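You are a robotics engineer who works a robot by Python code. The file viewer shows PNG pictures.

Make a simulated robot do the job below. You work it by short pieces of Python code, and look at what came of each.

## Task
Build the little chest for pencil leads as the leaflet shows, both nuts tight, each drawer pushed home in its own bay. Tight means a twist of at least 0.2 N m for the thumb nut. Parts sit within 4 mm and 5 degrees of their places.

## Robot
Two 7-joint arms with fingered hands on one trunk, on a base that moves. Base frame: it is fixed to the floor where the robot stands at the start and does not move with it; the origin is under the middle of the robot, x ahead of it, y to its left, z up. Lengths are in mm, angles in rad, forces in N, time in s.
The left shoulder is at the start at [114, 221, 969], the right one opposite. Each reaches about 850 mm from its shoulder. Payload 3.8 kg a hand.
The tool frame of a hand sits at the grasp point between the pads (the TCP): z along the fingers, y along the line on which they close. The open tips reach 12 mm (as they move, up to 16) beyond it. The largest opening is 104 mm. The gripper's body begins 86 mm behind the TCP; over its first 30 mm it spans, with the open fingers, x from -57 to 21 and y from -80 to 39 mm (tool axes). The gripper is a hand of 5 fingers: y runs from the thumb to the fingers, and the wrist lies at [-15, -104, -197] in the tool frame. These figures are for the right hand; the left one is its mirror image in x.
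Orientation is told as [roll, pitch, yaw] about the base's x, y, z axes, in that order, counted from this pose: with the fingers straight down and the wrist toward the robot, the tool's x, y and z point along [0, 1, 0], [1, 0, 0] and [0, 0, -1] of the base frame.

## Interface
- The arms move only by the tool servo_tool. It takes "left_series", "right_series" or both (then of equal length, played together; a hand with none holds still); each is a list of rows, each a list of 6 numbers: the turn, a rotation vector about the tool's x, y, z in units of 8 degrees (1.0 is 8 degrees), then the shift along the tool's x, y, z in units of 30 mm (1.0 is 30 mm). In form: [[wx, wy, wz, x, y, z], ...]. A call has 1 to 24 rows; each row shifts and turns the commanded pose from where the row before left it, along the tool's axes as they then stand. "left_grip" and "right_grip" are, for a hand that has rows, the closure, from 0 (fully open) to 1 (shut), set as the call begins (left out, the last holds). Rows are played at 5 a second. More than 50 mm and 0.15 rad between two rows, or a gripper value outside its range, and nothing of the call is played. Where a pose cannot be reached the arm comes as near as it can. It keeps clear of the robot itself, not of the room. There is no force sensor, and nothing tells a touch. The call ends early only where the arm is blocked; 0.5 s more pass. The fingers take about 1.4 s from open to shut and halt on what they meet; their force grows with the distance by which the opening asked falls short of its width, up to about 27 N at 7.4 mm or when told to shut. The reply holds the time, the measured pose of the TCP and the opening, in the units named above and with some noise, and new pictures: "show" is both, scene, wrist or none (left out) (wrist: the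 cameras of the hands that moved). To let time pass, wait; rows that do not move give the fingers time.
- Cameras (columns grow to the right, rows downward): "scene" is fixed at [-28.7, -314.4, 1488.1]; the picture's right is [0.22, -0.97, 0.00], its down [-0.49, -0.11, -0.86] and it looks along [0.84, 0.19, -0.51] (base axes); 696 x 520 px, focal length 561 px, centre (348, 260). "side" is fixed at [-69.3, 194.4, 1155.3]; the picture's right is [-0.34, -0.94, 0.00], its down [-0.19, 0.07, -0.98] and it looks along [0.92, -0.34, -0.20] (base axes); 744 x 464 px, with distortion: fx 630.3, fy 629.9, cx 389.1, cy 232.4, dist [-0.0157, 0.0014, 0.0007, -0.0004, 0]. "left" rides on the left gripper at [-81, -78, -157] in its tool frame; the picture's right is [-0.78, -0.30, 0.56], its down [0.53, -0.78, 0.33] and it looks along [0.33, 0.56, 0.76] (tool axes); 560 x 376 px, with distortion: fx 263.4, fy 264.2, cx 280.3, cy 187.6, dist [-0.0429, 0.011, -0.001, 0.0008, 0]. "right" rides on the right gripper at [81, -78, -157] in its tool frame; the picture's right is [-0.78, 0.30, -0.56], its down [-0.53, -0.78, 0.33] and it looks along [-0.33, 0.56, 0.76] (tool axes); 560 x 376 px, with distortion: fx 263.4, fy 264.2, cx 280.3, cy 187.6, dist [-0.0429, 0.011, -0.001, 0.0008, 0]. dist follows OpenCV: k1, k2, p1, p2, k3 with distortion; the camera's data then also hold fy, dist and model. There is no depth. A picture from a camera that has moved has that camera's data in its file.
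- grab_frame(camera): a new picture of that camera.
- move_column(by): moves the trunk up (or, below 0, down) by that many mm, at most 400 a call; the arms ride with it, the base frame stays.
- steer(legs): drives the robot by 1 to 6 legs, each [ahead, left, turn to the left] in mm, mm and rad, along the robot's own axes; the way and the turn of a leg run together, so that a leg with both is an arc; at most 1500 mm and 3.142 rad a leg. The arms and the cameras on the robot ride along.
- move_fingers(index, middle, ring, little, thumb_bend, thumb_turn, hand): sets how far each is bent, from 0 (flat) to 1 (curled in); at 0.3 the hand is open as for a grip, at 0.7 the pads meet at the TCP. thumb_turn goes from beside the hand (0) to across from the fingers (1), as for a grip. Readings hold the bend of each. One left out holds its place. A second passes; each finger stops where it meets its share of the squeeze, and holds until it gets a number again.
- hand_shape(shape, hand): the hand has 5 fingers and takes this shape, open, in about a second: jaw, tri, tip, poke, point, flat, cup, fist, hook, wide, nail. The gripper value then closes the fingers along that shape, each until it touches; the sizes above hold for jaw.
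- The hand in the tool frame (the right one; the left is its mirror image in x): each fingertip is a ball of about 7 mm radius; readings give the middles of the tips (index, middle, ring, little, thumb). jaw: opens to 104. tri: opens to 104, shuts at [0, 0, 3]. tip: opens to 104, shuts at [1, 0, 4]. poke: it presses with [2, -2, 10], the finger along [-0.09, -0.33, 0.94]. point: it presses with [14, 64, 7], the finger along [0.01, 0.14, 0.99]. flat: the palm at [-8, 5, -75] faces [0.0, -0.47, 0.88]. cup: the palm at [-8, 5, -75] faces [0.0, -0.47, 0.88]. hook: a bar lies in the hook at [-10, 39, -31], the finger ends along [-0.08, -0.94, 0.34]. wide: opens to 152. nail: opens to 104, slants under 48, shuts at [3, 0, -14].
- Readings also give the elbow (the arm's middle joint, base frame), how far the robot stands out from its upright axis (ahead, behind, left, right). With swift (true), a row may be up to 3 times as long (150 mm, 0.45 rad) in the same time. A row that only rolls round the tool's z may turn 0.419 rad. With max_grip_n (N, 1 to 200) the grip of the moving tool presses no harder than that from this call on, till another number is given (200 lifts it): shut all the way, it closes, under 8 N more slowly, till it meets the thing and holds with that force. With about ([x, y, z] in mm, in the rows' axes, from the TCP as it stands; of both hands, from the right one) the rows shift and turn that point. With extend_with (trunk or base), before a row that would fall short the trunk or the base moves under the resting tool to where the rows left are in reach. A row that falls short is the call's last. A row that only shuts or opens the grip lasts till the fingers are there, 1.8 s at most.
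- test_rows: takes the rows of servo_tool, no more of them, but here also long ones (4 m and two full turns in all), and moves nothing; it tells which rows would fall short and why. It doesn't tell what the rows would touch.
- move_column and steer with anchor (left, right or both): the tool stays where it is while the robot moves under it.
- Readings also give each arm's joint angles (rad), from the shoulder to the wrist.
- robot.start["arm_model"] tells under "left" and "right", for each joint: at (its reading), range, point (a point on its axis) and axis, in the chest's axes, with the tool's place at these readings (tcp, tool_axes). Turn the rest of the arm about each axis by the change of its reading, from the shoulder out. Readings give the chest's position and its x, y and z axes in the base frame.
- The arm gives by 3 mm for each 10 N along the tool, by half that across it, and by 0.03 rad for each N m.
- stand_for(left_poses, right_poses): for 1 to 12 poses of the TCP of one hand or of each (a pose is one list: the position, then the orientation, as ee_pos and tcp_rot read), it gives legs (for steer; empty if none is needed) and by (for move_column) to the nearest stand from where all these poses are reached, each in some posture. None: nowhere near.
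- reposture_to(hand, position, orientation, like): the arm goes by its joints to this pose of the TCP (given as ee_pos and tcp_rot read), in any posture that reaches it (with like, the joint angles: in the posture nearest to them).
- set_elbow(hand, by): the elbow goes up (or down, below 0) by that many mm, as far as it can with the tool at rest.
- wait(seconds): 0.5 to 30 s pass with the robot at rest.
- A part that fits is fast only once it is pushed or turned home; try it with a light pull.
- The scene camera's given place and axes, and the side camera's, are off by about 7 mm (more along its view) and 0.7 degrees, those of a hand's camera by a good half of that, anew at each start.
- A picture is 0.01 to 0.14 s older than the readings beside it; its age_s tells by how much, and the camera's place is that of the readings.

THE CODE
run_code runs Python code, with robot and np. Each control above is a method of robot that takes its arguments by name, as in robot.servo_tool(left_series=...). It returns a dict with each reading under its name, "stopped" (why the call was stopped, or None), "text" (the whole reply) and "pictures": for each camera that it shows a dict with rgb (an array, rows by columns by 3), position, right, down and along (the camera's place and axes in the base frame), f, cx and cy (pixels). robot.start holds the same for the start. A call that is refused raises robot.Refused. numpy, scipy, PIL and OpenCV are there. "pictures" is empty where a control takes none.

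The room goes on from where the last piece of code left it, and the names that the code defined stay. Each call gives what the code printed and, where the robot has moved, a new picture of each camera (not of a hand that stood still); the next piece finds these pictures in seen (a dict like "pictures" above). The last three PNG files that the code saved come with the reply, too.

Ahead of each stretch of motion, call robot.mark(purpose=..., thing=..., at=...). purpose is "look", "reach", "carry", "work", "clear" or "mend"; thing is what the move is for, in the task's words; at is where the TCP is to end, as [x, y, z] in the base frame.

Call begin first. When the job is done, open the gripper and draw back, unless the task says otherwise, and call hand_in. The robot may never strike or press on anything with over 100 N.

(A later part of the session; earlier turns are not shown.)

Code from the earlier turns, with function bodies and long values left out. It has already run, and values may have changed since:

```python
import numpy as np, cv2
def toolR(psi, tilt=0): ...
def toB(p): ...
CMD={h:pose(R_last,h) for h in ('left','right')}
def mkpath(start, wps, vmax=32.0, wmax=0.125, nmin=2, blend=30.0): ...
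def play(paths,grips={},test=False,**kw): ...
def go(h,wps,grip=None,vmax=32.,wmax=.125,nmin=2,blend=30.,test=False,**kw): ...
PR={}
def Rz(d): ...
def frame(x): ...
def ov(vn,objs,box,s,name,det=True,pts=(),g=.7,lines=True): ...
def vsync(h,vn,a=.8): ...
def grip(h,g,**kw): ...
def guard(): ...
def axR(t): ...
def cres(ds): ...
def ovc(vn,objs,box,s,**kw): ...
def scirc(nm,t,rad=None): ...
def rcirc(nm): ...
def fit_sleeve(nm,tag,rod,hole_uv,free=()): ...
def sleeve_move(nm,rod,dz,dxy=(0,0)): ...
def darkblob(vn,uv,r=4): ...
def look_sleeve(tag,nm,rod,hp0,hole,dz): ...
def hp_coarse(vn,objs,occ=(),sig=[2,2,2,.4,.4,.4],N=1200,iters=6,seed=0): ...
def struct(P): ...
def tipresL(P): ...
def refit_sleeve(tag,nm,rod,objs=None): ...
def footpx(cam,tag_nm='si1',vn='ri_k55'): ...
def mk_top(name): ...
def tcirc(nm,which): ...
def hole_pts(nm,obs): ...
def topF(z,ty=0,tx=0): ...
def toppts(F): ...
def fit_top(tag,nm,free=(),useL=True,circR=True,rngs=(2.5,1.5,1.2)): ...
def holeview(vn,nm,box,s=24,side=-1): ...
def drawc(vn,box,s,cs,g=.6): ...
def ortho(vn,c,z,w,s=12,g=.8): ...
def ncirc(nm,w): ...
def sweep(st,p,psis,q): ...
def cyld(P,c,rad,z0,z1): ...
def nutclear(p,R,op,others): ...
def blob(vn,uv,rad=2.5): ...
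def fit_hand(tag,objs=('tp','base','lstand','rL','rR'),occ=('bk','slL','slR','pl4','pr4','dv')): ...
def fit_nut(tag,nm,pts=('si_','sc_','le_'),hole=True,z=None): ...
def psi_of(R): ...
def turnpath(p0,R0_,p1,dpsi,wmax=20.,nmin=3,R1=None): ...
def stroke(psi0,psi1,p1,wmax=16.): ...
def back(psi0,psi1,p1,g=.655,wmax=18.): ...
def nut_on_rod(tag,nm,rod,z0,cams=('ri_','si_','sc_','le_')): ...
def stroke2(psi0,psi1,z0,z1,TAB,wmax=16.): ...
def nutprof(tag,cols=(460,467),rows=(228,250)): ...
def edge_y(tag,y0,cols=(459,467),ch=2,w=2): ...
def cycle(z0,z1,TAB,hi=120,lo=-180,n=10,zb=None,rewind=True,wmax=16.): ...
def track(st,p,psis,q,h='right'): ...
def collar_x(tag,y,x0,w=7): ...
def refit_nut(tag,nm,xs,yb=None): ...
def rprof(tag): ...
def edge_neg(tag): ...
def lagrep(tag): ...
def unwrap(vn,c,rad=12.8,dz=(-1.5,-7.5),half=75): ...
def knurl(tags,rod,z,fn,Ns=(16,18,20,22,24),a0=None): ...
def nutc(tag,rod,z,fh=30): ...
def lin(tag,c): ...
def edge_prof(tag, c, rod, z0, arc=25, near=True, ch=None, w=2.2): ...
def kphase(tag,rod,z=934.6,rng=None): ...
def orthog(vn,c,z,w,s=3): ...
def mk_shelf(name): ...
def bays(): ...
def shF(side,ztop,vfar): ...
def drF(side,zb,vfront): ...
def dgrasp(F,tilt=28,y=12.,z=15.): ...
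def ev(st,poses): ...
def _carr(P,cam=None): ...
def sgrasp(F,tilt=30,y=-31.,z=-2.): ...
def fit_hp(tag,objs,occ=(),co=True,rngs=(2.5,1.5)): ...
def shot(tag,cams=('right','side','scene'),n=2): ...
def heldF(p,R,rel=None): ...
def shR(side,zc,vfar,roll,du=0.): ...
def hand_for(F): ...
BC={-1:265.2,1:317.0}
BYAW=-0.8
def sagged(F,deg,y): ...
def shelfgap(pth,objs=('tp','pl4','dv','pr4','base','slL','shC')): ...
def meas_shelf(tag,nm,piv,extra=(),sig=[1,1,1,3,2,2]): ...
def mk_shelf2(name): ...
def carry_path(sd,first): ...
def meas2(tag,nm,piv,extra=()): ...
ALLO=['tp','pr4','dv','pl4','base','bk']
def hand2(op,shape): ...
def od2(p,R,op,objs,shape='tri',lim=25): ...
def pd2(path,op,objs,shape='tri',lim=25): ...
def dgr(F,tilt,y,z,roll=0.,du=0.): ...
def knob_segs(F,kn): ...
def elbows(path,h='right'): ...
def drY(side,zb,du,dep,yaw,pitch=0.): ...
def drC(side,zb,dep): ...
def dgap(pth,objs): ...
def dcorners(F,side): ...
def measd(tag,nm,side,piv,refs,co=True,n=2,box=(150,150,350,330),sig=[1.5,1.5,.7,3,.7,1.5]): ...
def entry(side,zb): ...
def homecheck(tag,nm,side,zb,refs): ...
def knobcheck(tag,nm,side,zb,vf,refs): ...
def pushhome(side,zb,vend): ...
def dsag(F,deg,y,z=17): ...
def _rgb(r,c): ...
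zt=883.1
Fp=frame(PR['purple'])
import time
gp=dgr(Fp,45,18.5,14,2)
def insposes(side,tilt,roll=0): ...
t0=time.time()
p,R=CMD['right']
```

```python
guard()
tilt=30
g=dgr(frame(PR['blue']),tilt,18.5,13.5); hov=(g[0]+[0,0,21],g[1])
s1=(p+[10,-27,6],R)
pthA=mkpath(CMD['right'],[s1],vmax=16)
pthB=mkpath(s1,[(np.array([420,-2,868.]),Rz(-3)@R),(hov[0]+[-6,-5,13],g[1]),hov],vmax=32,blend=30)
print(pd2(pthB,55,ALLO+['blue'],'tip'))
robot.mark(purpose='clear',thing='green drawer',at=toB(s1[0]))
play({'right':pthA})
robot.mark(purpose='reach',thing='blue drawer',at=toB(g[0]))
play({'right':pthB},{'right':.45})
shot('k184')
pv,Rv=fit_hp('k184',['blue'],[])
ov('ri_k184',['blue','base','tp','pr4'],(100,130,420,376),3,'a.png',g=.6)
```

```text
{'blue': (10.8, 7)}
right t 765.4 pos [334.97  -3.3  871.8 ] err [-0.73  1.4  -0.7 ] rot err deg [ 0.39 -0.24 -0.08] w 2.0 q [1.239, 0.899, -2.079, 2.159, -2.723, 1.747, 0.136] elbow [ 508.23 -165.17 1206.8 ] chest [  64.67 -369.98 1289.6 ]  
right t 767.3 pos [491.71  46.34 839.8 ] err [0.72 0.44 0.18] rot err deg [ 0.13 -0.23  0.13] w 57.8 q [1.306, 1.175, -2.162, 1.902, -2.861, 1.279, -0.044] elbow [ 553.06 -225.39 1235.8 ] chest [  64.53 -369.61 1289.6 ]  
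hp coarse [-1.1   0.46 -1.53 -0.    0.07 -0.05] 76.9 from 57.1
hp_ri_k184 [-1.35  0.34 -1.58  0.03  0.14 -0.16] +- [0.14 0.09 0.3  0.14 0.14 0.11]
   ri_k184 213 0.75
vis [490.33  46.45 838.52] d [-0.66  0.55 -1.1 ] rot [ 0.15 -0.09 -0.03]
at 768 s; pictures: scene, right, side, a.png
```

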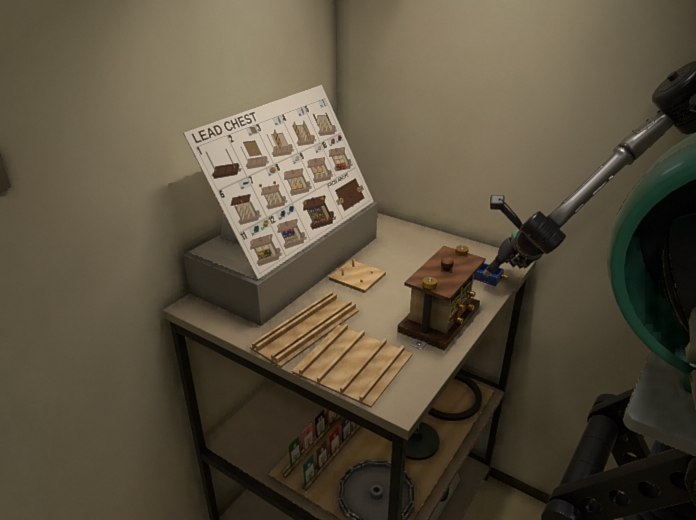

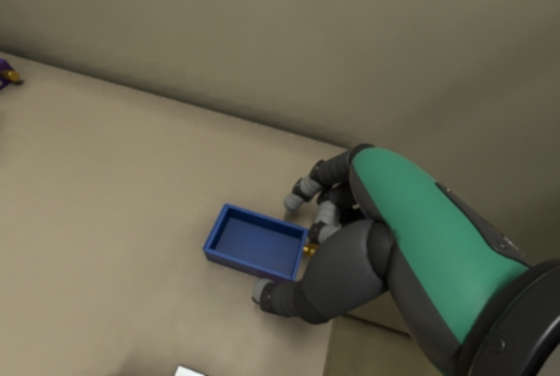

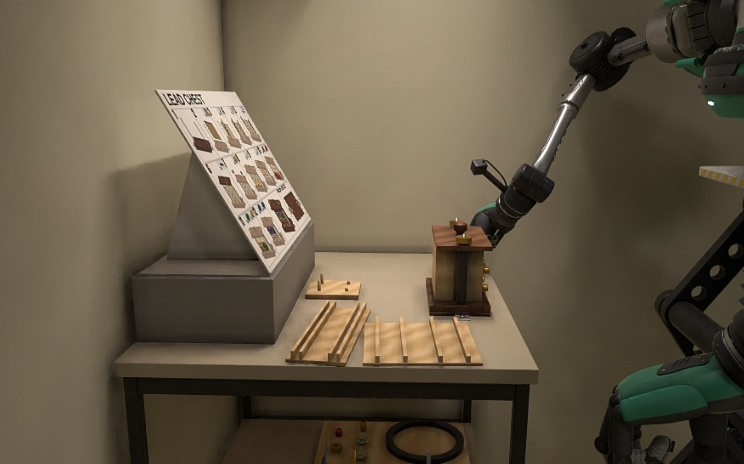

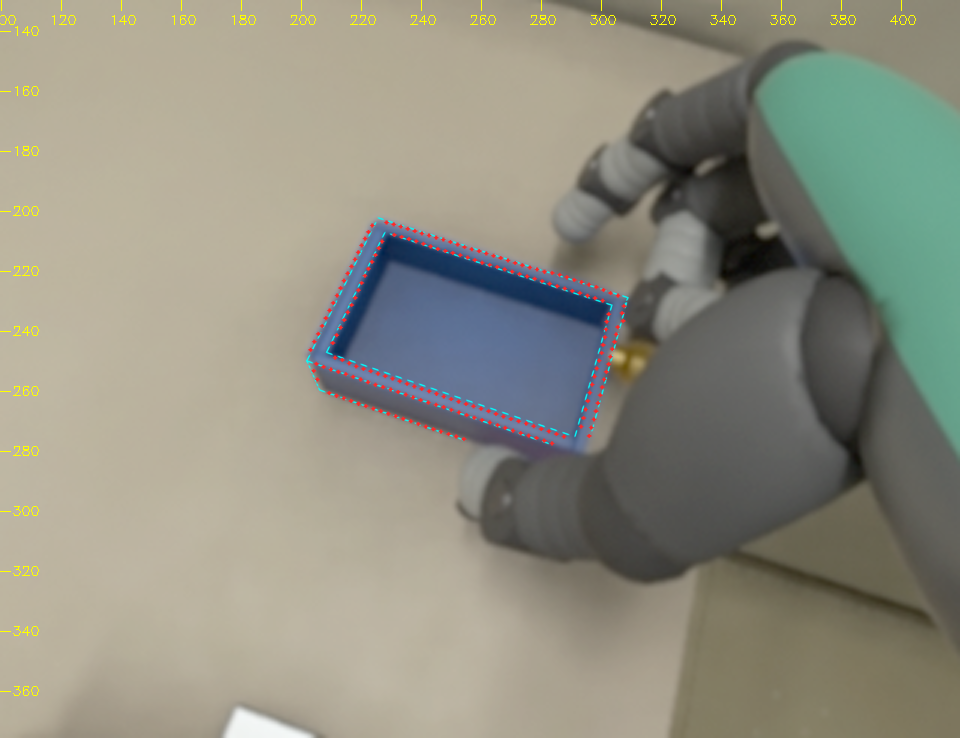

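```python
guard()
vsync('right','ri_k184',.7)
go('right',[g],vmax=10)
grip('right',1.0,max_grip_n=16)
k=shot('k185')
pv,Rv=fit_hp('k185',['blue'],[],co=True)
F=frame(PR['blue'])
print('tips',(((pv+k185['tips']['right'][[0,4]]@Rv.T)-F[0])@F[1]).ravel())
ov('ri_k185',['blue','base','tp','pr4'],(130,140,400,370),4,'a.png',g=.6)
F2=dsag(F,1.2,18.5,14); REL=(Rv.T@(F2[0]-pv),Rv.T@F2[1])
side=-1; zb=zt
tgt=hand_for(drY(side,zb+3,-2,-6,7)); print(tgt[0])
p,R=CMD['right']; Rm=Rz(-4)@R
pth=mkpath(CMD['right'],[(p+[-2,-3,30],R),(np.array([425,-36,885.]),Rm),(np.array([305,-42,901.]),Rz(-4)@tgt[1]),(tgt[0]+[2,-13,0],tgt[1]),tgt],vmax=28,blend=25)
print(len(pth),dgap(pth,ALLO),pd2(pth,39,ALLO,'tip'))
play({'right':pth},test=True)
```

```text
right t 769.5 pos [490.88  46.56 819.4 ] err [-0.11  0.66  0.78] rot err deg [ 0.13 -0.23  0.13] w 57.8 q [1.295, 1.115, -2.206, 1.84, -2.864, 1.251, 0.014] elbow [ 545.86 -211.   1228.7 ] chest [  64.67 -369.98 1289.2 ]  
grip 37.8 [  0.4  26.5   4.1  -8.8  -5.  -53.1  -0.4 -26.9   2.4] 
hp coarse [ 1.2   0.86 -0.78 -0.04  0.04  0.08] 82.1 from 74.8
hp_ri_k185 [ 1.04  0.84 -0.94 -0.04  0.12  0.07] +- [0.12 0.07 0.26 0.14 0.13 0.11]
   ri_k185 224 0.78
vis [491.96  47.31 818.36] d [ 0.96  1.41 -0.26] rot [ 0.09 -0.1   0.2 ]
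tips [ 27.44  20.62  13.05 -25.95  18.88  14.03]
[270.85 -20.36 902.44]
13 {'tp': (6.7, 12), 'pr4': (24.8, 7), 'dv': (6.4, 12), 'pl4': (11.3, 12)} {'table': (20.0, 0)}
every row is in reach
right fingertips at the last pose, as now bent (base frame): [[877.0, -388.0, 898.0], [839.0, -420.0, 947.0], [833.0, -436.0, 944.0], [829.0, -448.0, 942.0], [826.0, -375.0, 899.0]]
at 772 s; pictures: scene, right, side, a.png
```

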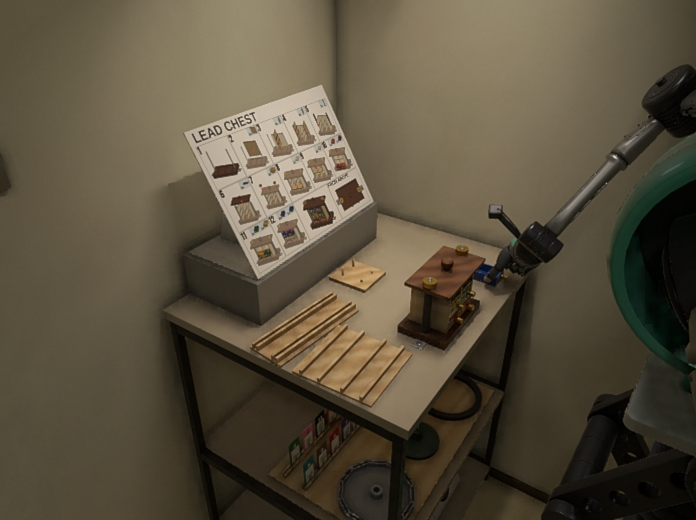

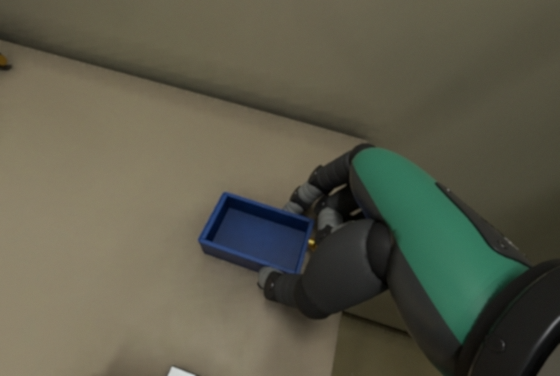

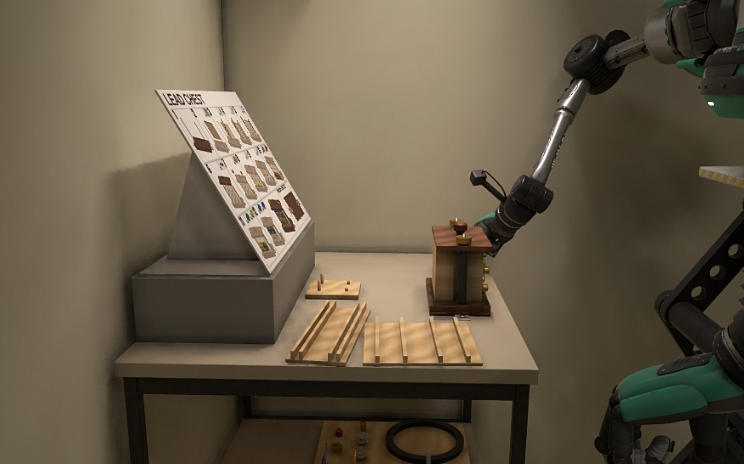

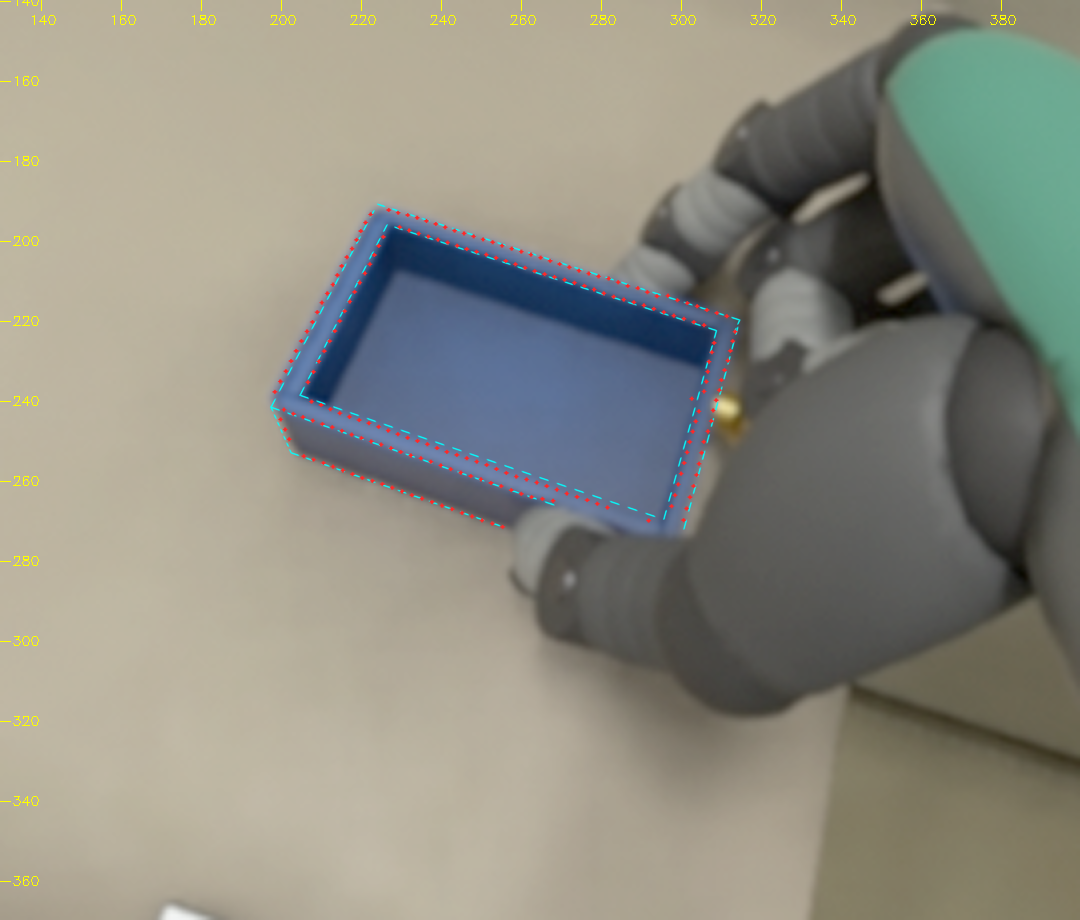

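```python
guard()
robot.mark(purpose='carry',thing='blue drawer',at=toB(tgt[0]))
play({'right':pth})
pv,Rv=measd('k186','d2',-1,19,[],sig=[1,1,.6,2,.3,1])
```

```text
right t 775.3 pos [271.84 -20.92 903.5 ] err [ 1.   -0.56  1.06] rot err deg [ 0.24 -0.15 -0.05] w 37.8 q [1.326, 0.728, -2.168, 2.274, -2.705, 1.878, 0.25] elbow [ 472.28 -125.56 1208.8 ] chest [  66.17 -371.45 1289.8 ]  
hp coarse [ 0.57  0.13 -0.84  0.05 -0.08 -0.01] 169.7 from 163.0
hp_ri_k186 [ 0.32  0.41 -0.76 -0.14 -0.09 -0.17] +- [0.16 0.12 0.24 0.08 0.07 0.07]
   ri_k186 291 0.51
vis [271.64 -20.55 902.34] d [ 0.8  -0.19 -0.1 ] rot [ 0.09 -0.25 -0.23]
pred [272.65 -38.6  885.97   0.07  -0.26   5.97]
coarse d2 [-0.18 -0.64 -0.08 -0.73 -0.07  0.51] 108.0 from 99.1
d2 [273.41 -39.15 885.48  -1.56  -1.02   6.4 ] +- [0.2  0.15 0.32 0.39 0.22 0.24]
   ri_k186 184 0.83   si_k186 22 0.49   sc_k186 13 0.63
tips [ 27.09  20.68  13.82 -26.3   19.29  15.43]
far corners (du,depth,z) Lbot [  1.28 -11.98 883.11] Ltop [  0.81 -11.43 905.2 ] Rbot [ -0.68  -6.68 883.9 ] Rtop [ -1.15  -6.13 905.99]
at 776 s; pictures: scene, right, side, a.png, b.png
```

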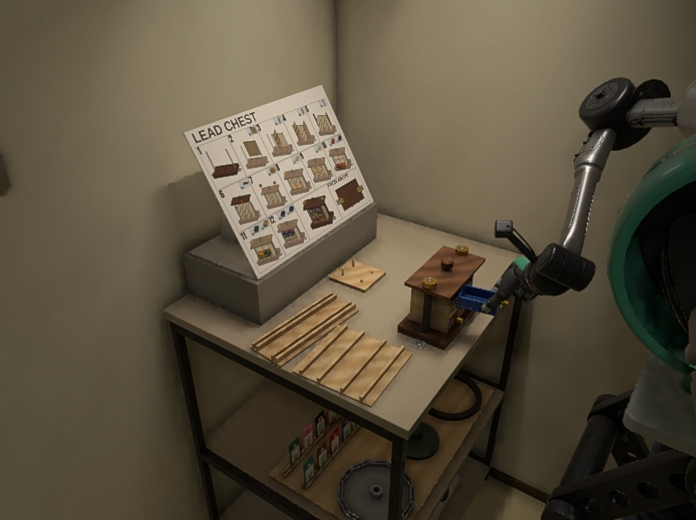

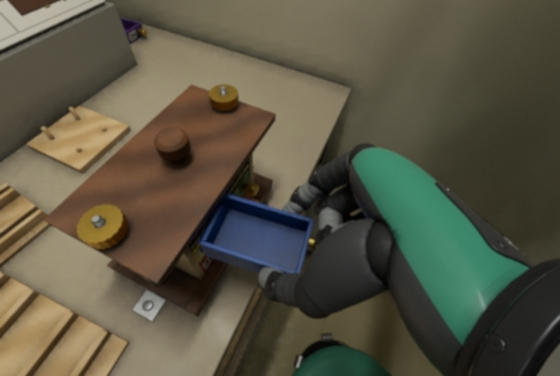

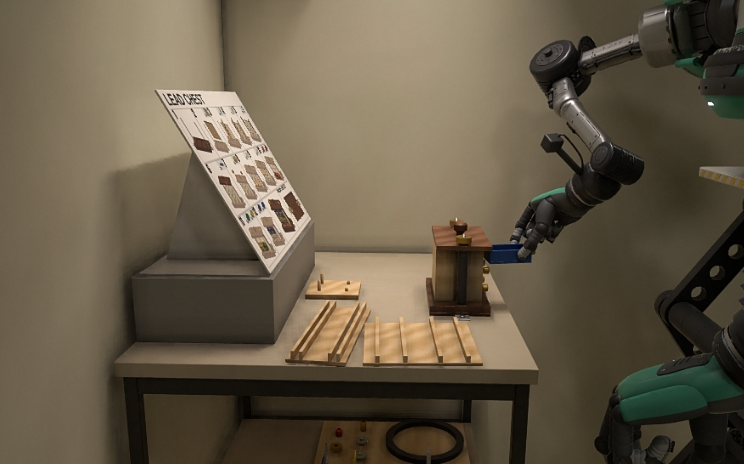

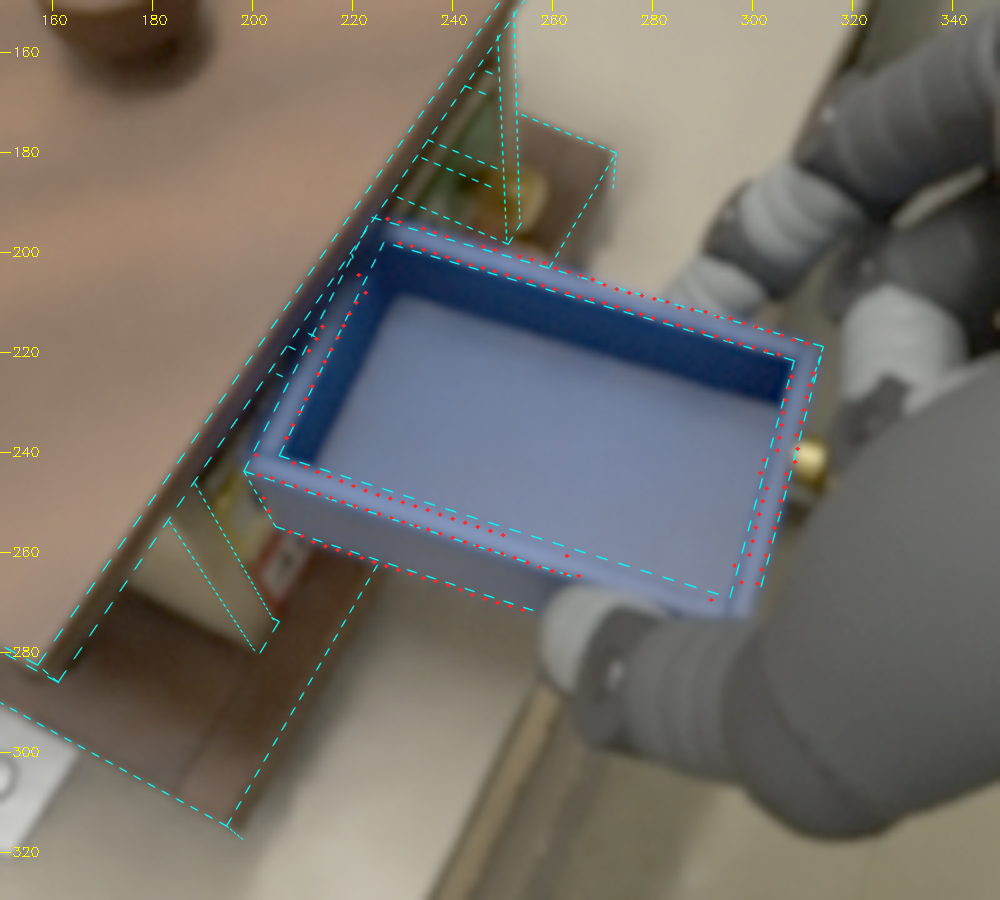

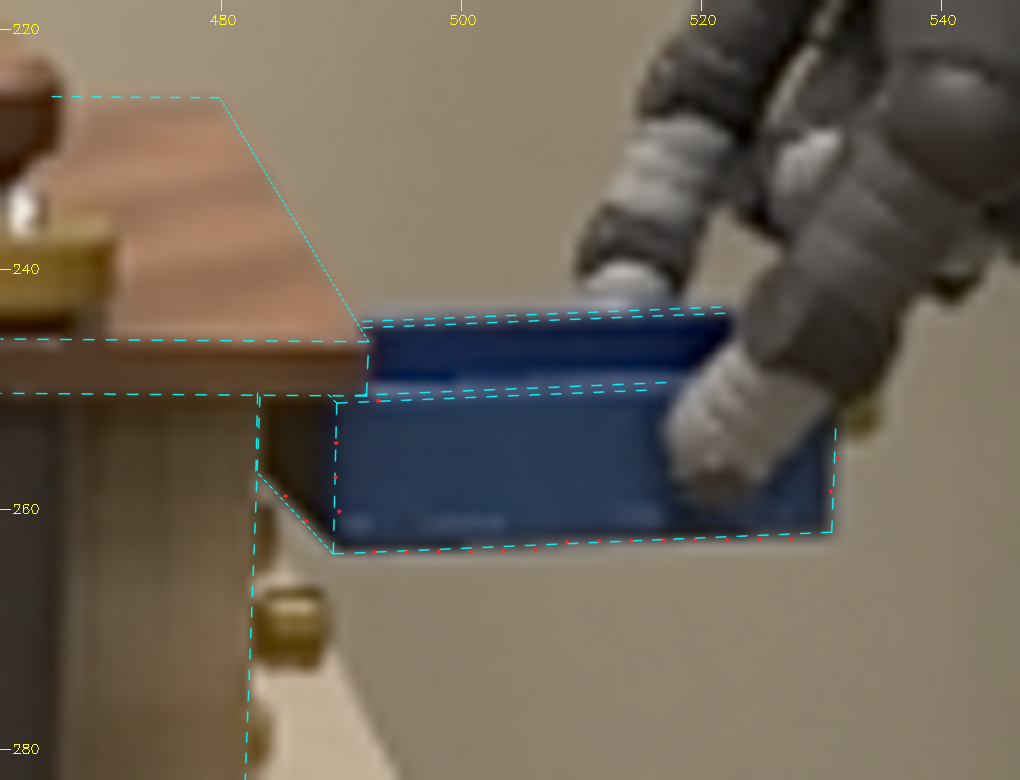

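```python
guard()
x=PR['d2'].copy(); x[0]-=.1; x[3]=-1.4; x[4]=-.5
F=frame(x); REL=(Rv.T@(F[0]-pv),Rv.T@F[1])
vsync('right','ri_k186',1.)
pth=[hand_for(drY(-1,886.2,-2,-5,7))]+entry(-1,886.3)
robot.mark(purpose='carry',thing='blue drawer',at=toB(pth[-1][0]))
play({'right':pth})
pv,Rv=measd('k187','d2',-1,19,[],co=False,n=1,sig=[1,1,.6,2,.3,1])
```

```text
right t 778.9 pos [268.33   1.04 904.4 ] err [ 1.64 -1.47  0.79] rot err deg [0.13 0.09 0.38] w 36.7 q [1.37, 0.644, -2.154, 2.18, -2.574, 1.866, 0.335] elbow [ 451.45 -108.68 1218.5 ] chest [  65.74 -370.86 1290.4 ]  
hp coarse [-0.79  0.49  0.63  0.05 -0.08  0.08] 178.9 from 152.2
hp_ri_k187 [-0.43  1.53 -0.18 -0.08  0.03 -0.04] +- [0.19 0.12 0.21 0.09 0.08 0.08]
   ri_k187 272 0.5
vis [267.8    2.69 904.47] d [1.11 0.19 0.87] rot [0.05 0.12 0.33]
pred [267.53 -15.55 887.15   0.06   0.12   1.03]
d2 [268.46 -16.43 887.07  -1.53  -0.24   2.77] +- [0.22 0.22 0.32 0.56 0.22 0.32]
   ri_k187 93 0.84   si_k187 14 0.62   sc_k187 14 0.64
tips [ 26.89  20.4   14.49 -27.12  21.11  15.08]
far corners (du,depth,z) Lbot [  0.45  12.5  885.04] Ltop [  0.32  13.08 907.13] Rbot [ -1.24  15.01 885.22] Rtop [ -1.37  15.59 907.32]
at 779 s; pictures: scene, right, side, a.png, b.png
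```

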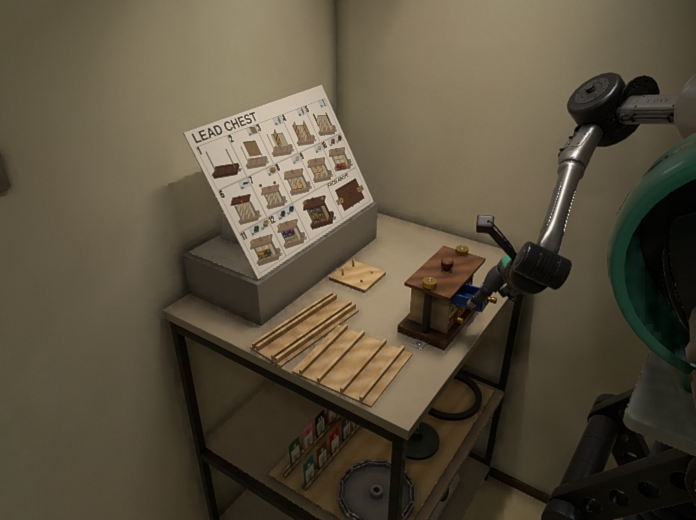

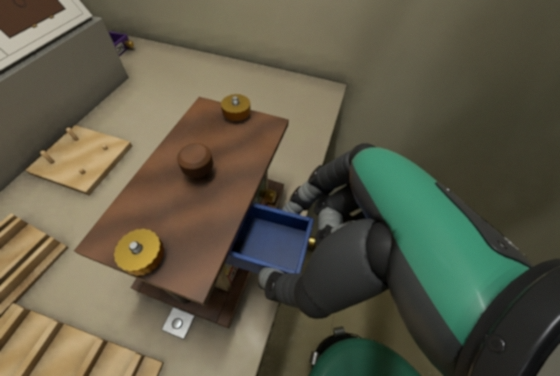

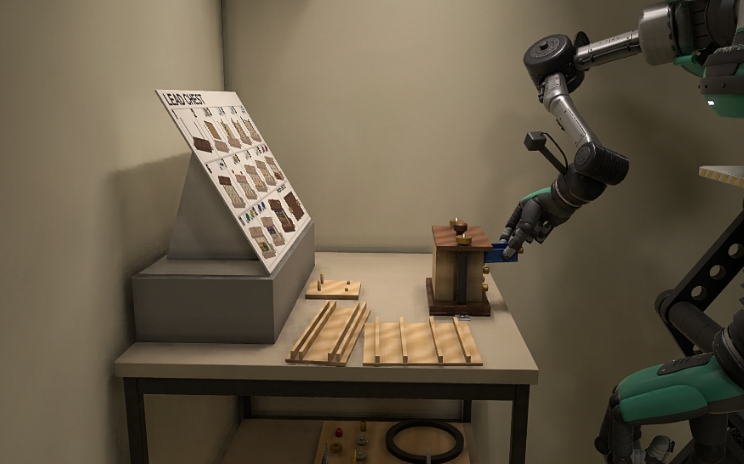

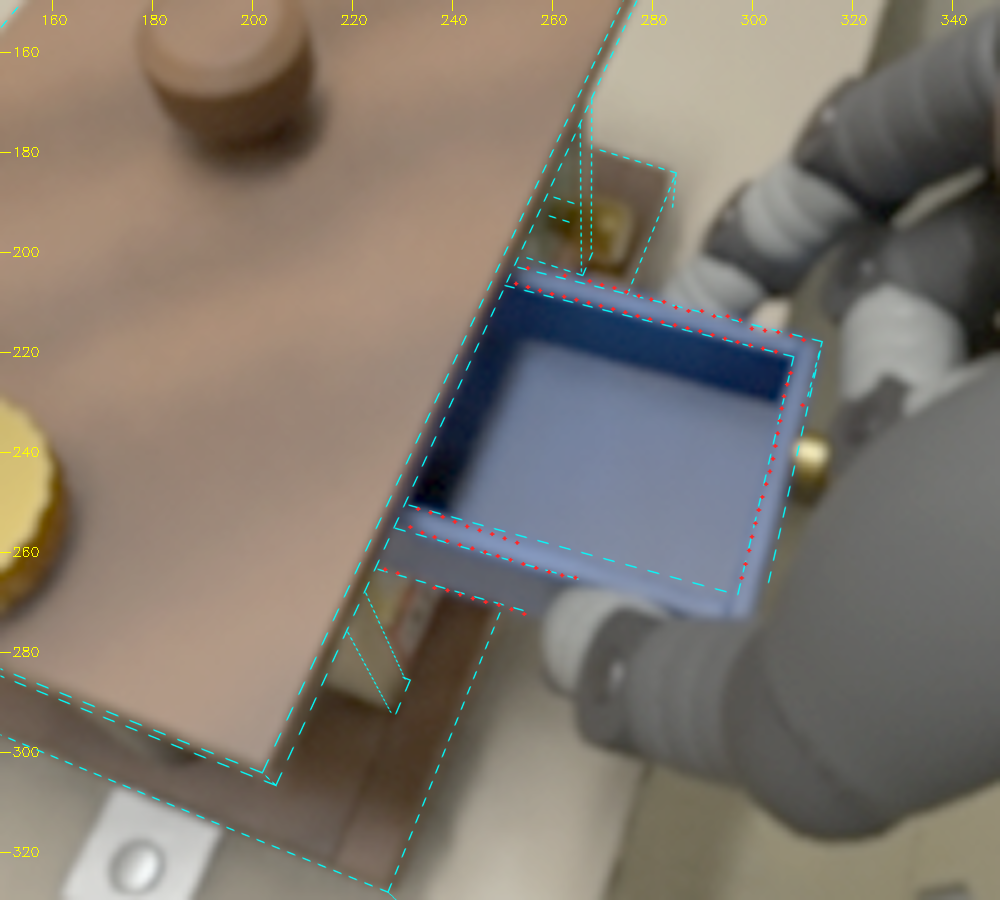

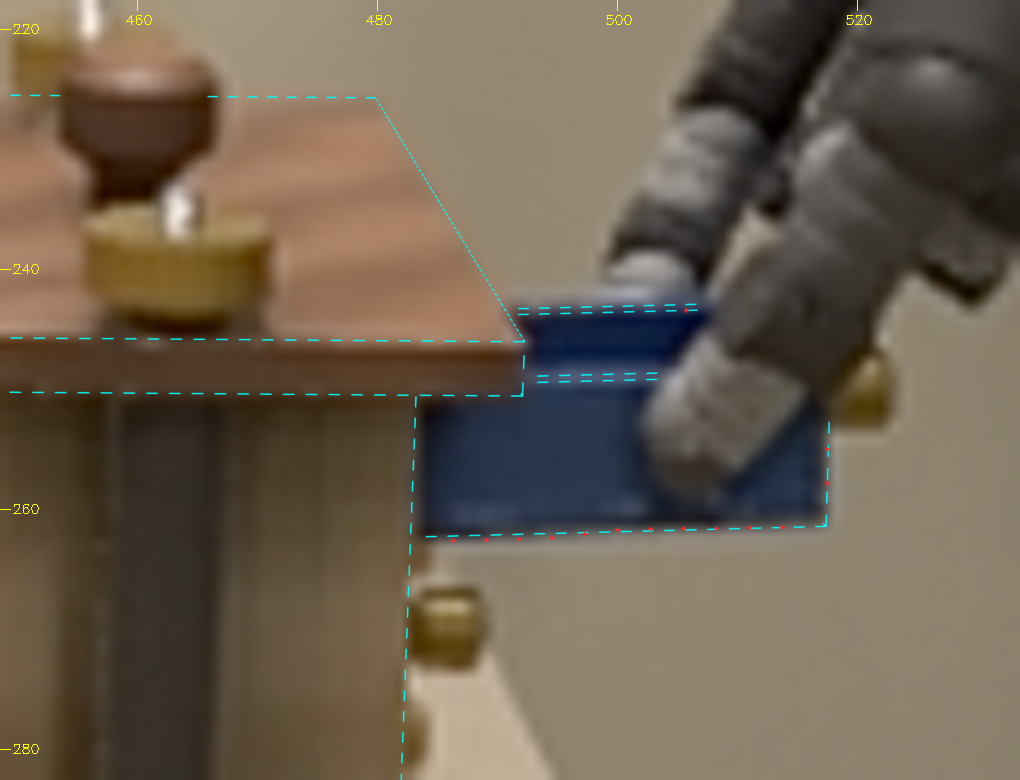

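```python
guard()
x=PR['d2'].copy(); x[0]-=.3; x[3]=-1.0; x[4]=-.2; x[5]-=.7
F=frame(x); REL=(Rv.T@(F[0]-pv),Rv.T@F[1])
vsync('right','ri_k187',.8)
wp=[hand_for(drY(-1,885.3,-.9,18,1.0)),hand_for(drY(-1,884.6,-.8,25,.3)),hand_for(drC(-1,883.9,38))]
pth=mkpath(CMD['right'],wp,vmax=7,blend=4)
print(od2(*pth[-1],39,ALLO,'tip'),od2(*pth[-1],52,ALLO,'tip'),pth[-1][0])
```

```text
{'tp': 2.7, 'dv': 6.3, 'pl4': 6.7} {'tp': 2.8, 'dv': 7.1, 'pl4': 6.9} [265.32  26.63 901.63]
at 779 s; pictures: none, as the robot has not moved
```

```python
guard()
robot.mark(purpose='carry',thing='blue drawer',at=toB(pth[-1][0]))
play({'right':pth})
pv,Rv=measd('k188','d2',-1,19,[],co=False,n=1,sig=[1,1,.6,1,.3,1])
```

```text
right t 780.9 pos [265.25  26.68 900.7 ] err [-0.07  0.05 -0.93] rot err deg [-0.01 -0.08  0.16] w 36.7 q [1.361, 0.613, -2.114, 2.089, -2.545, 1.847, 0.33] elbow [ 445.1  -102.83 1217.5 ] chest [  65.74 -370.86 1290.4 ]  
hp coarse [ 0.03 -0.23  0.09  0.24 -0.17  0.21] 174.0 from 169.7
hp_ri_k188 [ 0.62  0.01 -0.15  0.11  0.01  0.27] +- [0.17 0.1  0.2  0.08 0.08 0.08]
   ri_k188 154 0.48
vis [265.89  26.65 900.5 ] d [ 0.57  0.01 -1.13] rot [ 0.1  -0.07  0.43]
pred [265.4    7.86 882.74   0.1   -0.07  -0.37]
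d2 [264.63   8.98 883.23   0.98  -0.28  -1.59] +- [0.2  0.27 0.3  0.7  0.27 0.43]
   ri_k188 55 0.95   si_k188 9 0.7   sc_k188 9 0.88
tips [ 27.31  20.53  13.42 -25.96  20.82  15.89]
far corners (du,depth,z) Lbot [  1.76  39.68 884.36] Ltop [  1.64  39.3  906.46] Rbot [  0.15  38.83 884.58] Rtop [  0.04  38.46 906.68]
at 781 s; pictures: scene, right, side, a.png, b.png
```

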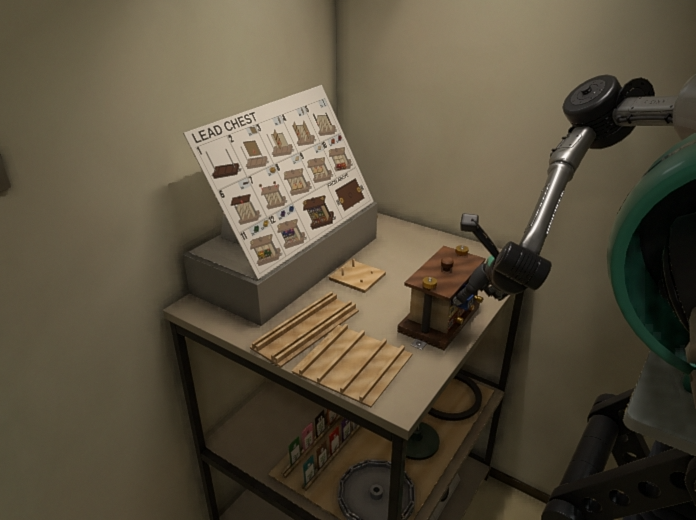

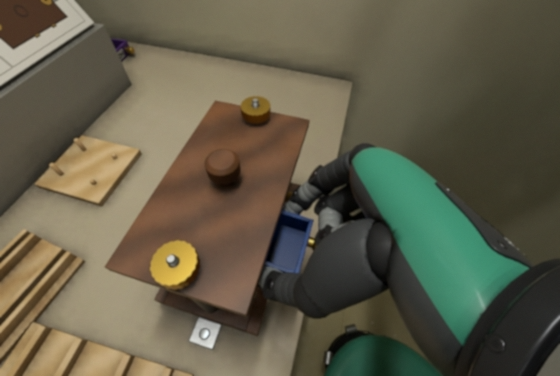

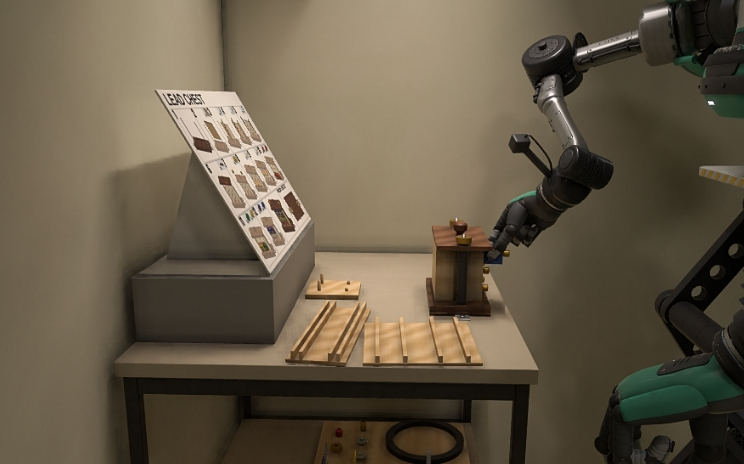

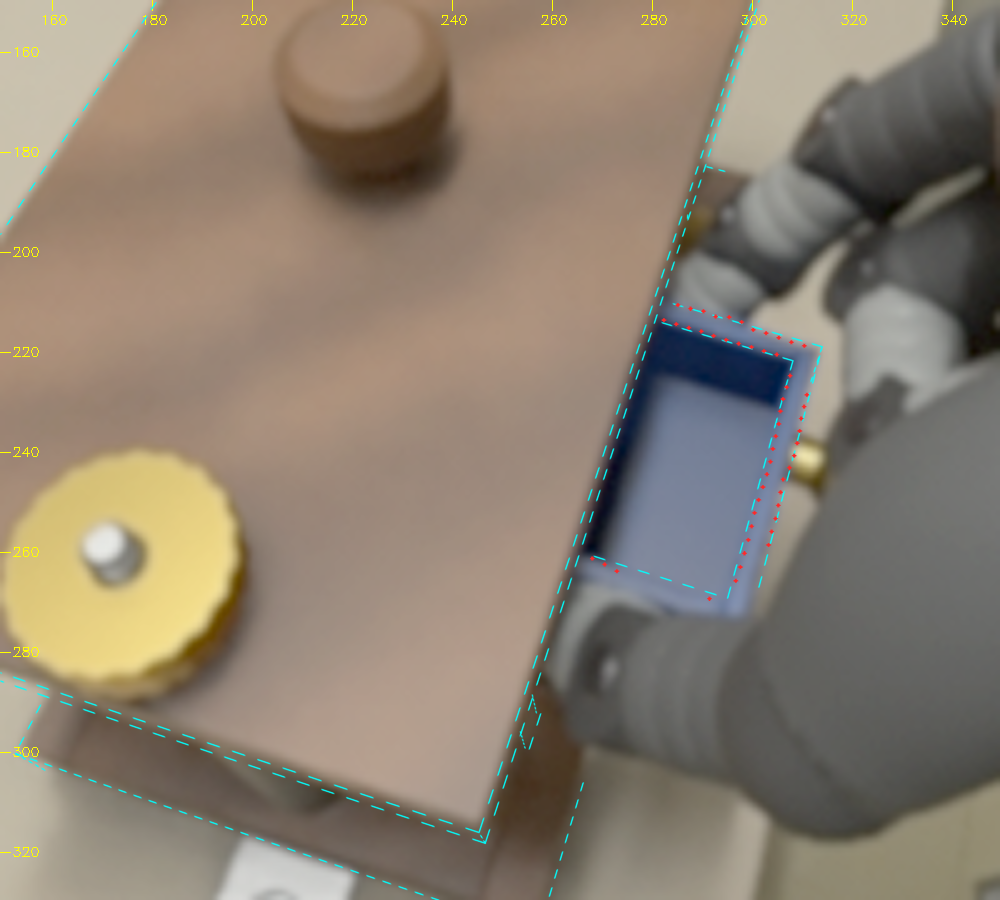

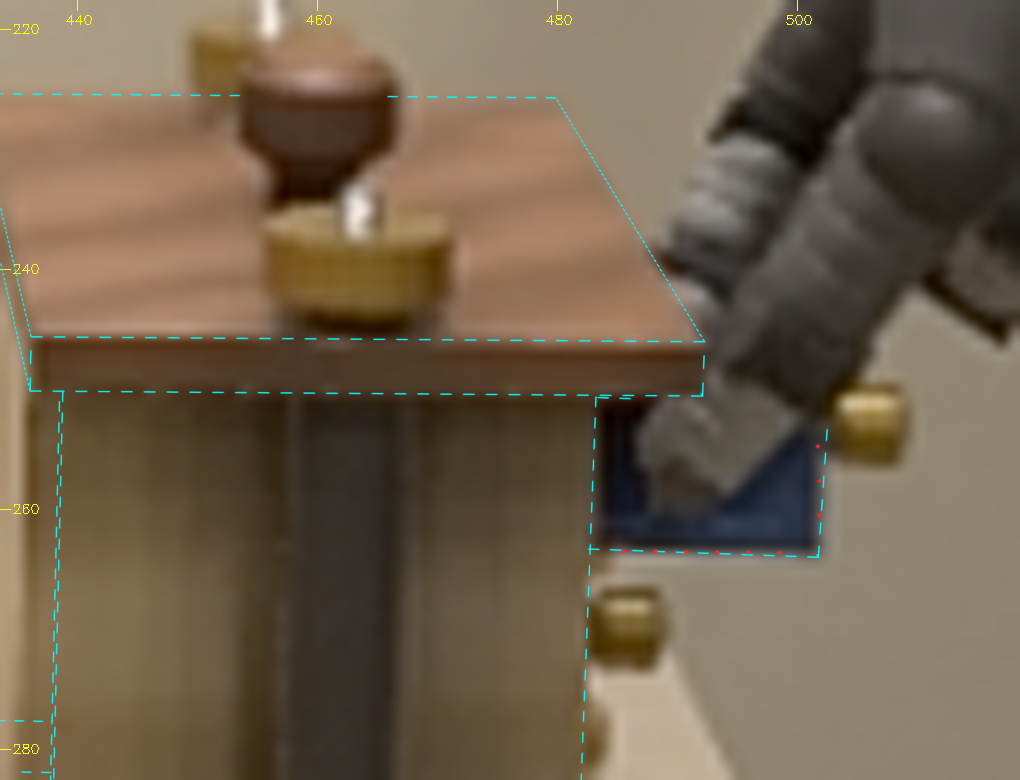

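```python
guard()
p,R=CMD['right']; vf=8.7
Rp=Rz(BYAW)@toolR(0,30)
end=(np.array([BC[-1]+8.0,vf-29,zt+15.8]),Rp)
pth=[(p,R),(p+[0,-.3,0],R)]+mkpath((p+[0,-.3,0],R),[(p+[-.2,-18,0],R),(p+[0,-33,0],Rp),end],vmax=12,blend=6)
print(pd2(pth,52,ALLO,'tip'),len(pth))
robot.mark(purpose='clear',thing='blue drawer',at=toB(end[0]))
play({'right':pth},{'right':.5})
pv,Rv=knobcheck('k189','d3',-1,zt,vf,[])
```

```text
{'tp': (2.8, 0), 'dv': (7.1, 0), 'pl4': (6.9, 0)} 8
right t 784.3 pos [273.15 -20.43 899.  ] err [-0.05 -0.13  0.1 ] rot err deg [ 0.19 -0.23 -0.24] w 52.7 q [1.421, 0.623, -2.218, 2.215, -2.482, 1.859, 0.407] elbow [ 450.   -103.67 1228.6 ] chest [  66.56 -369.92 1289.3 ]  
hp coarse [-0.54  0.54  0.43  0.03  0.06 -0.09] 187.2 from 174.7
hp_ri_k189 [-0.4   0.73  0.5  -0.1  -0.02 -0.1 ] +- [0.12 0.11 0.22 0.08 0.06 0.06]
   ri_k189 305 0.58
vis [272.73 -19.66 899.5 ] d [-0.47  0.64  0.6 ] rot [ 0.09 -0.25 -0.35]
coarse d3 [-0.51  0.48 -0.01  0.6  -0.05 -0.35] 59.8 from 54.6
d3 [263.13   9.38 884.07   0.98  -0.23  -2.3 ] +- [0.14 0.12 0.24 0.35 0.22 0.27]
   ri_k189 107 1.07   si_k189 12 0.67
knob end [271.17  -6.15 895.35] tips [305.96 -19.48 895.4  238.09 -17.26 896.41]
at 785 s; pictures: scene, right, side, a.png
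```

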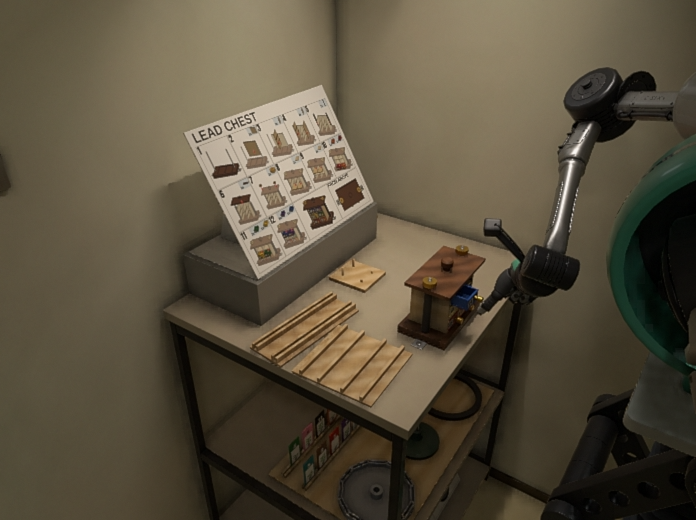

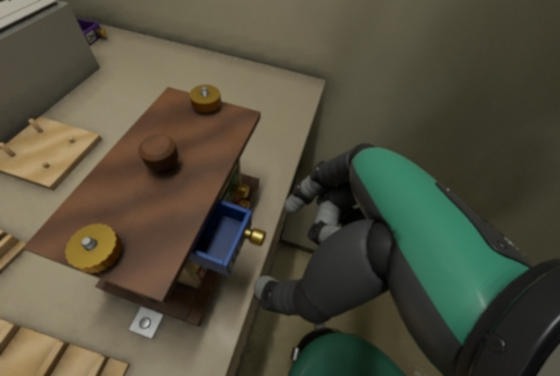

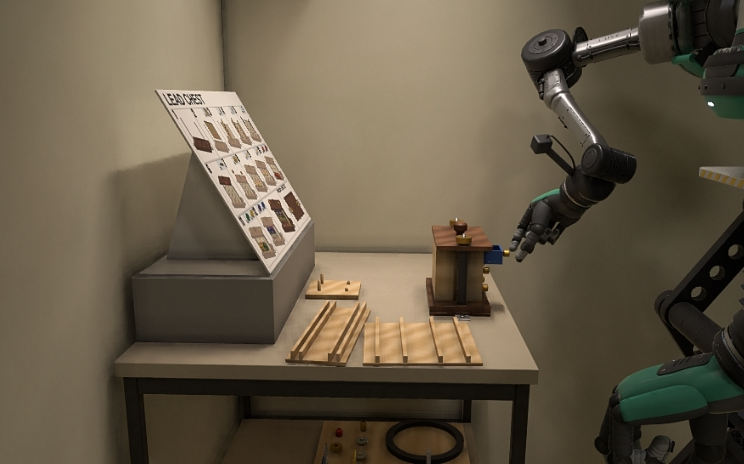

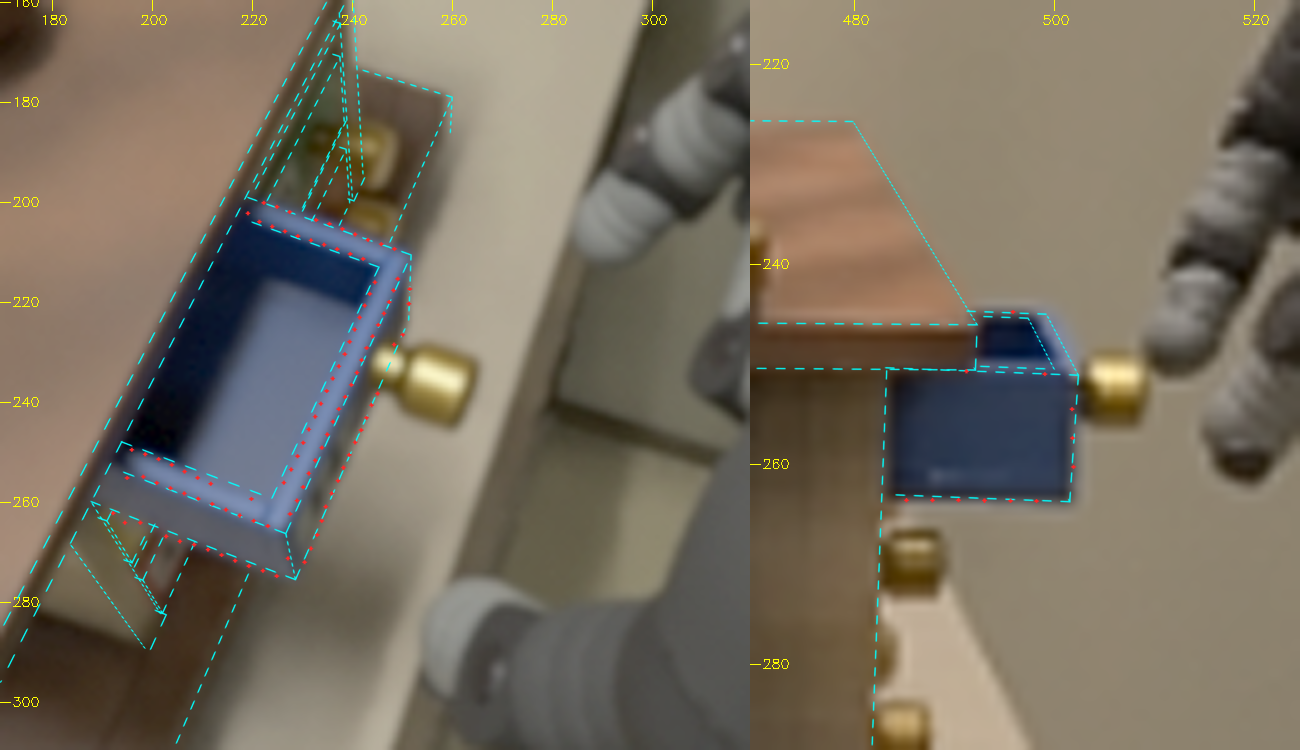

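```python
guard()
vsync('right','ri_k189',.9)
p,R=CMD['right']; R=Rp
s0=(np.array([272.3,p[1]+.3,898.4]),R)
pth=[(.5*(p+s0[0]),R),s0,s0]+mkpath(s0,[(np.array([274.2,23.2,898.4]),R)],vmax=8)
print(pd2(pth,3,ALLO,'tip'))
robot.mark(purpose='work',thing='blue drawer',at=toB(pth[-1][0]))
play({'right':pth},{'right':.97})
pv,Rv=homecheck('k190','blue_in',-1,zt,[])
```

```text
{'tp': (5.5, 9), 'dv': (9.9, 9), 'pl4': (21.5, 9)}
right t 787.2 pos [275.09  23.21 898.2 ] err [ 0.89  0.01 -0.2 ] rot err deg [-0.26  0.35  0.1 ] w 8.6 q [1.454, 0.621, -2.187, 2.107, -2.459, 1.77, 0.3] elbow [ 449.95  -98.67 1234.5 ] chest [  65.05 -370.16 1287.9 ]  
hp coarse [ 0.19 -0.46  0.45  0.05 -0.1   0.18] 191.3 from 185.1
hp_ri_k190 [ 0.64 -0.37  0.12 -0.06  0.01  0.24] +- [0.15 0.08 0.18 0.09 0.08 0.07]
   ri_k190 179 0.7
vis [275.18  22.32 897.72] d [ 0.98 -0.88 -0.68] rot [-0.29  0.33  0.43]
tips [284.68  25.07 894.55 262.68  24.13 895.56] [  0.9   9.5   4.1   0.4 -12.5   2.8]
at 788 s; pictures: scene, right, side, a.png
```

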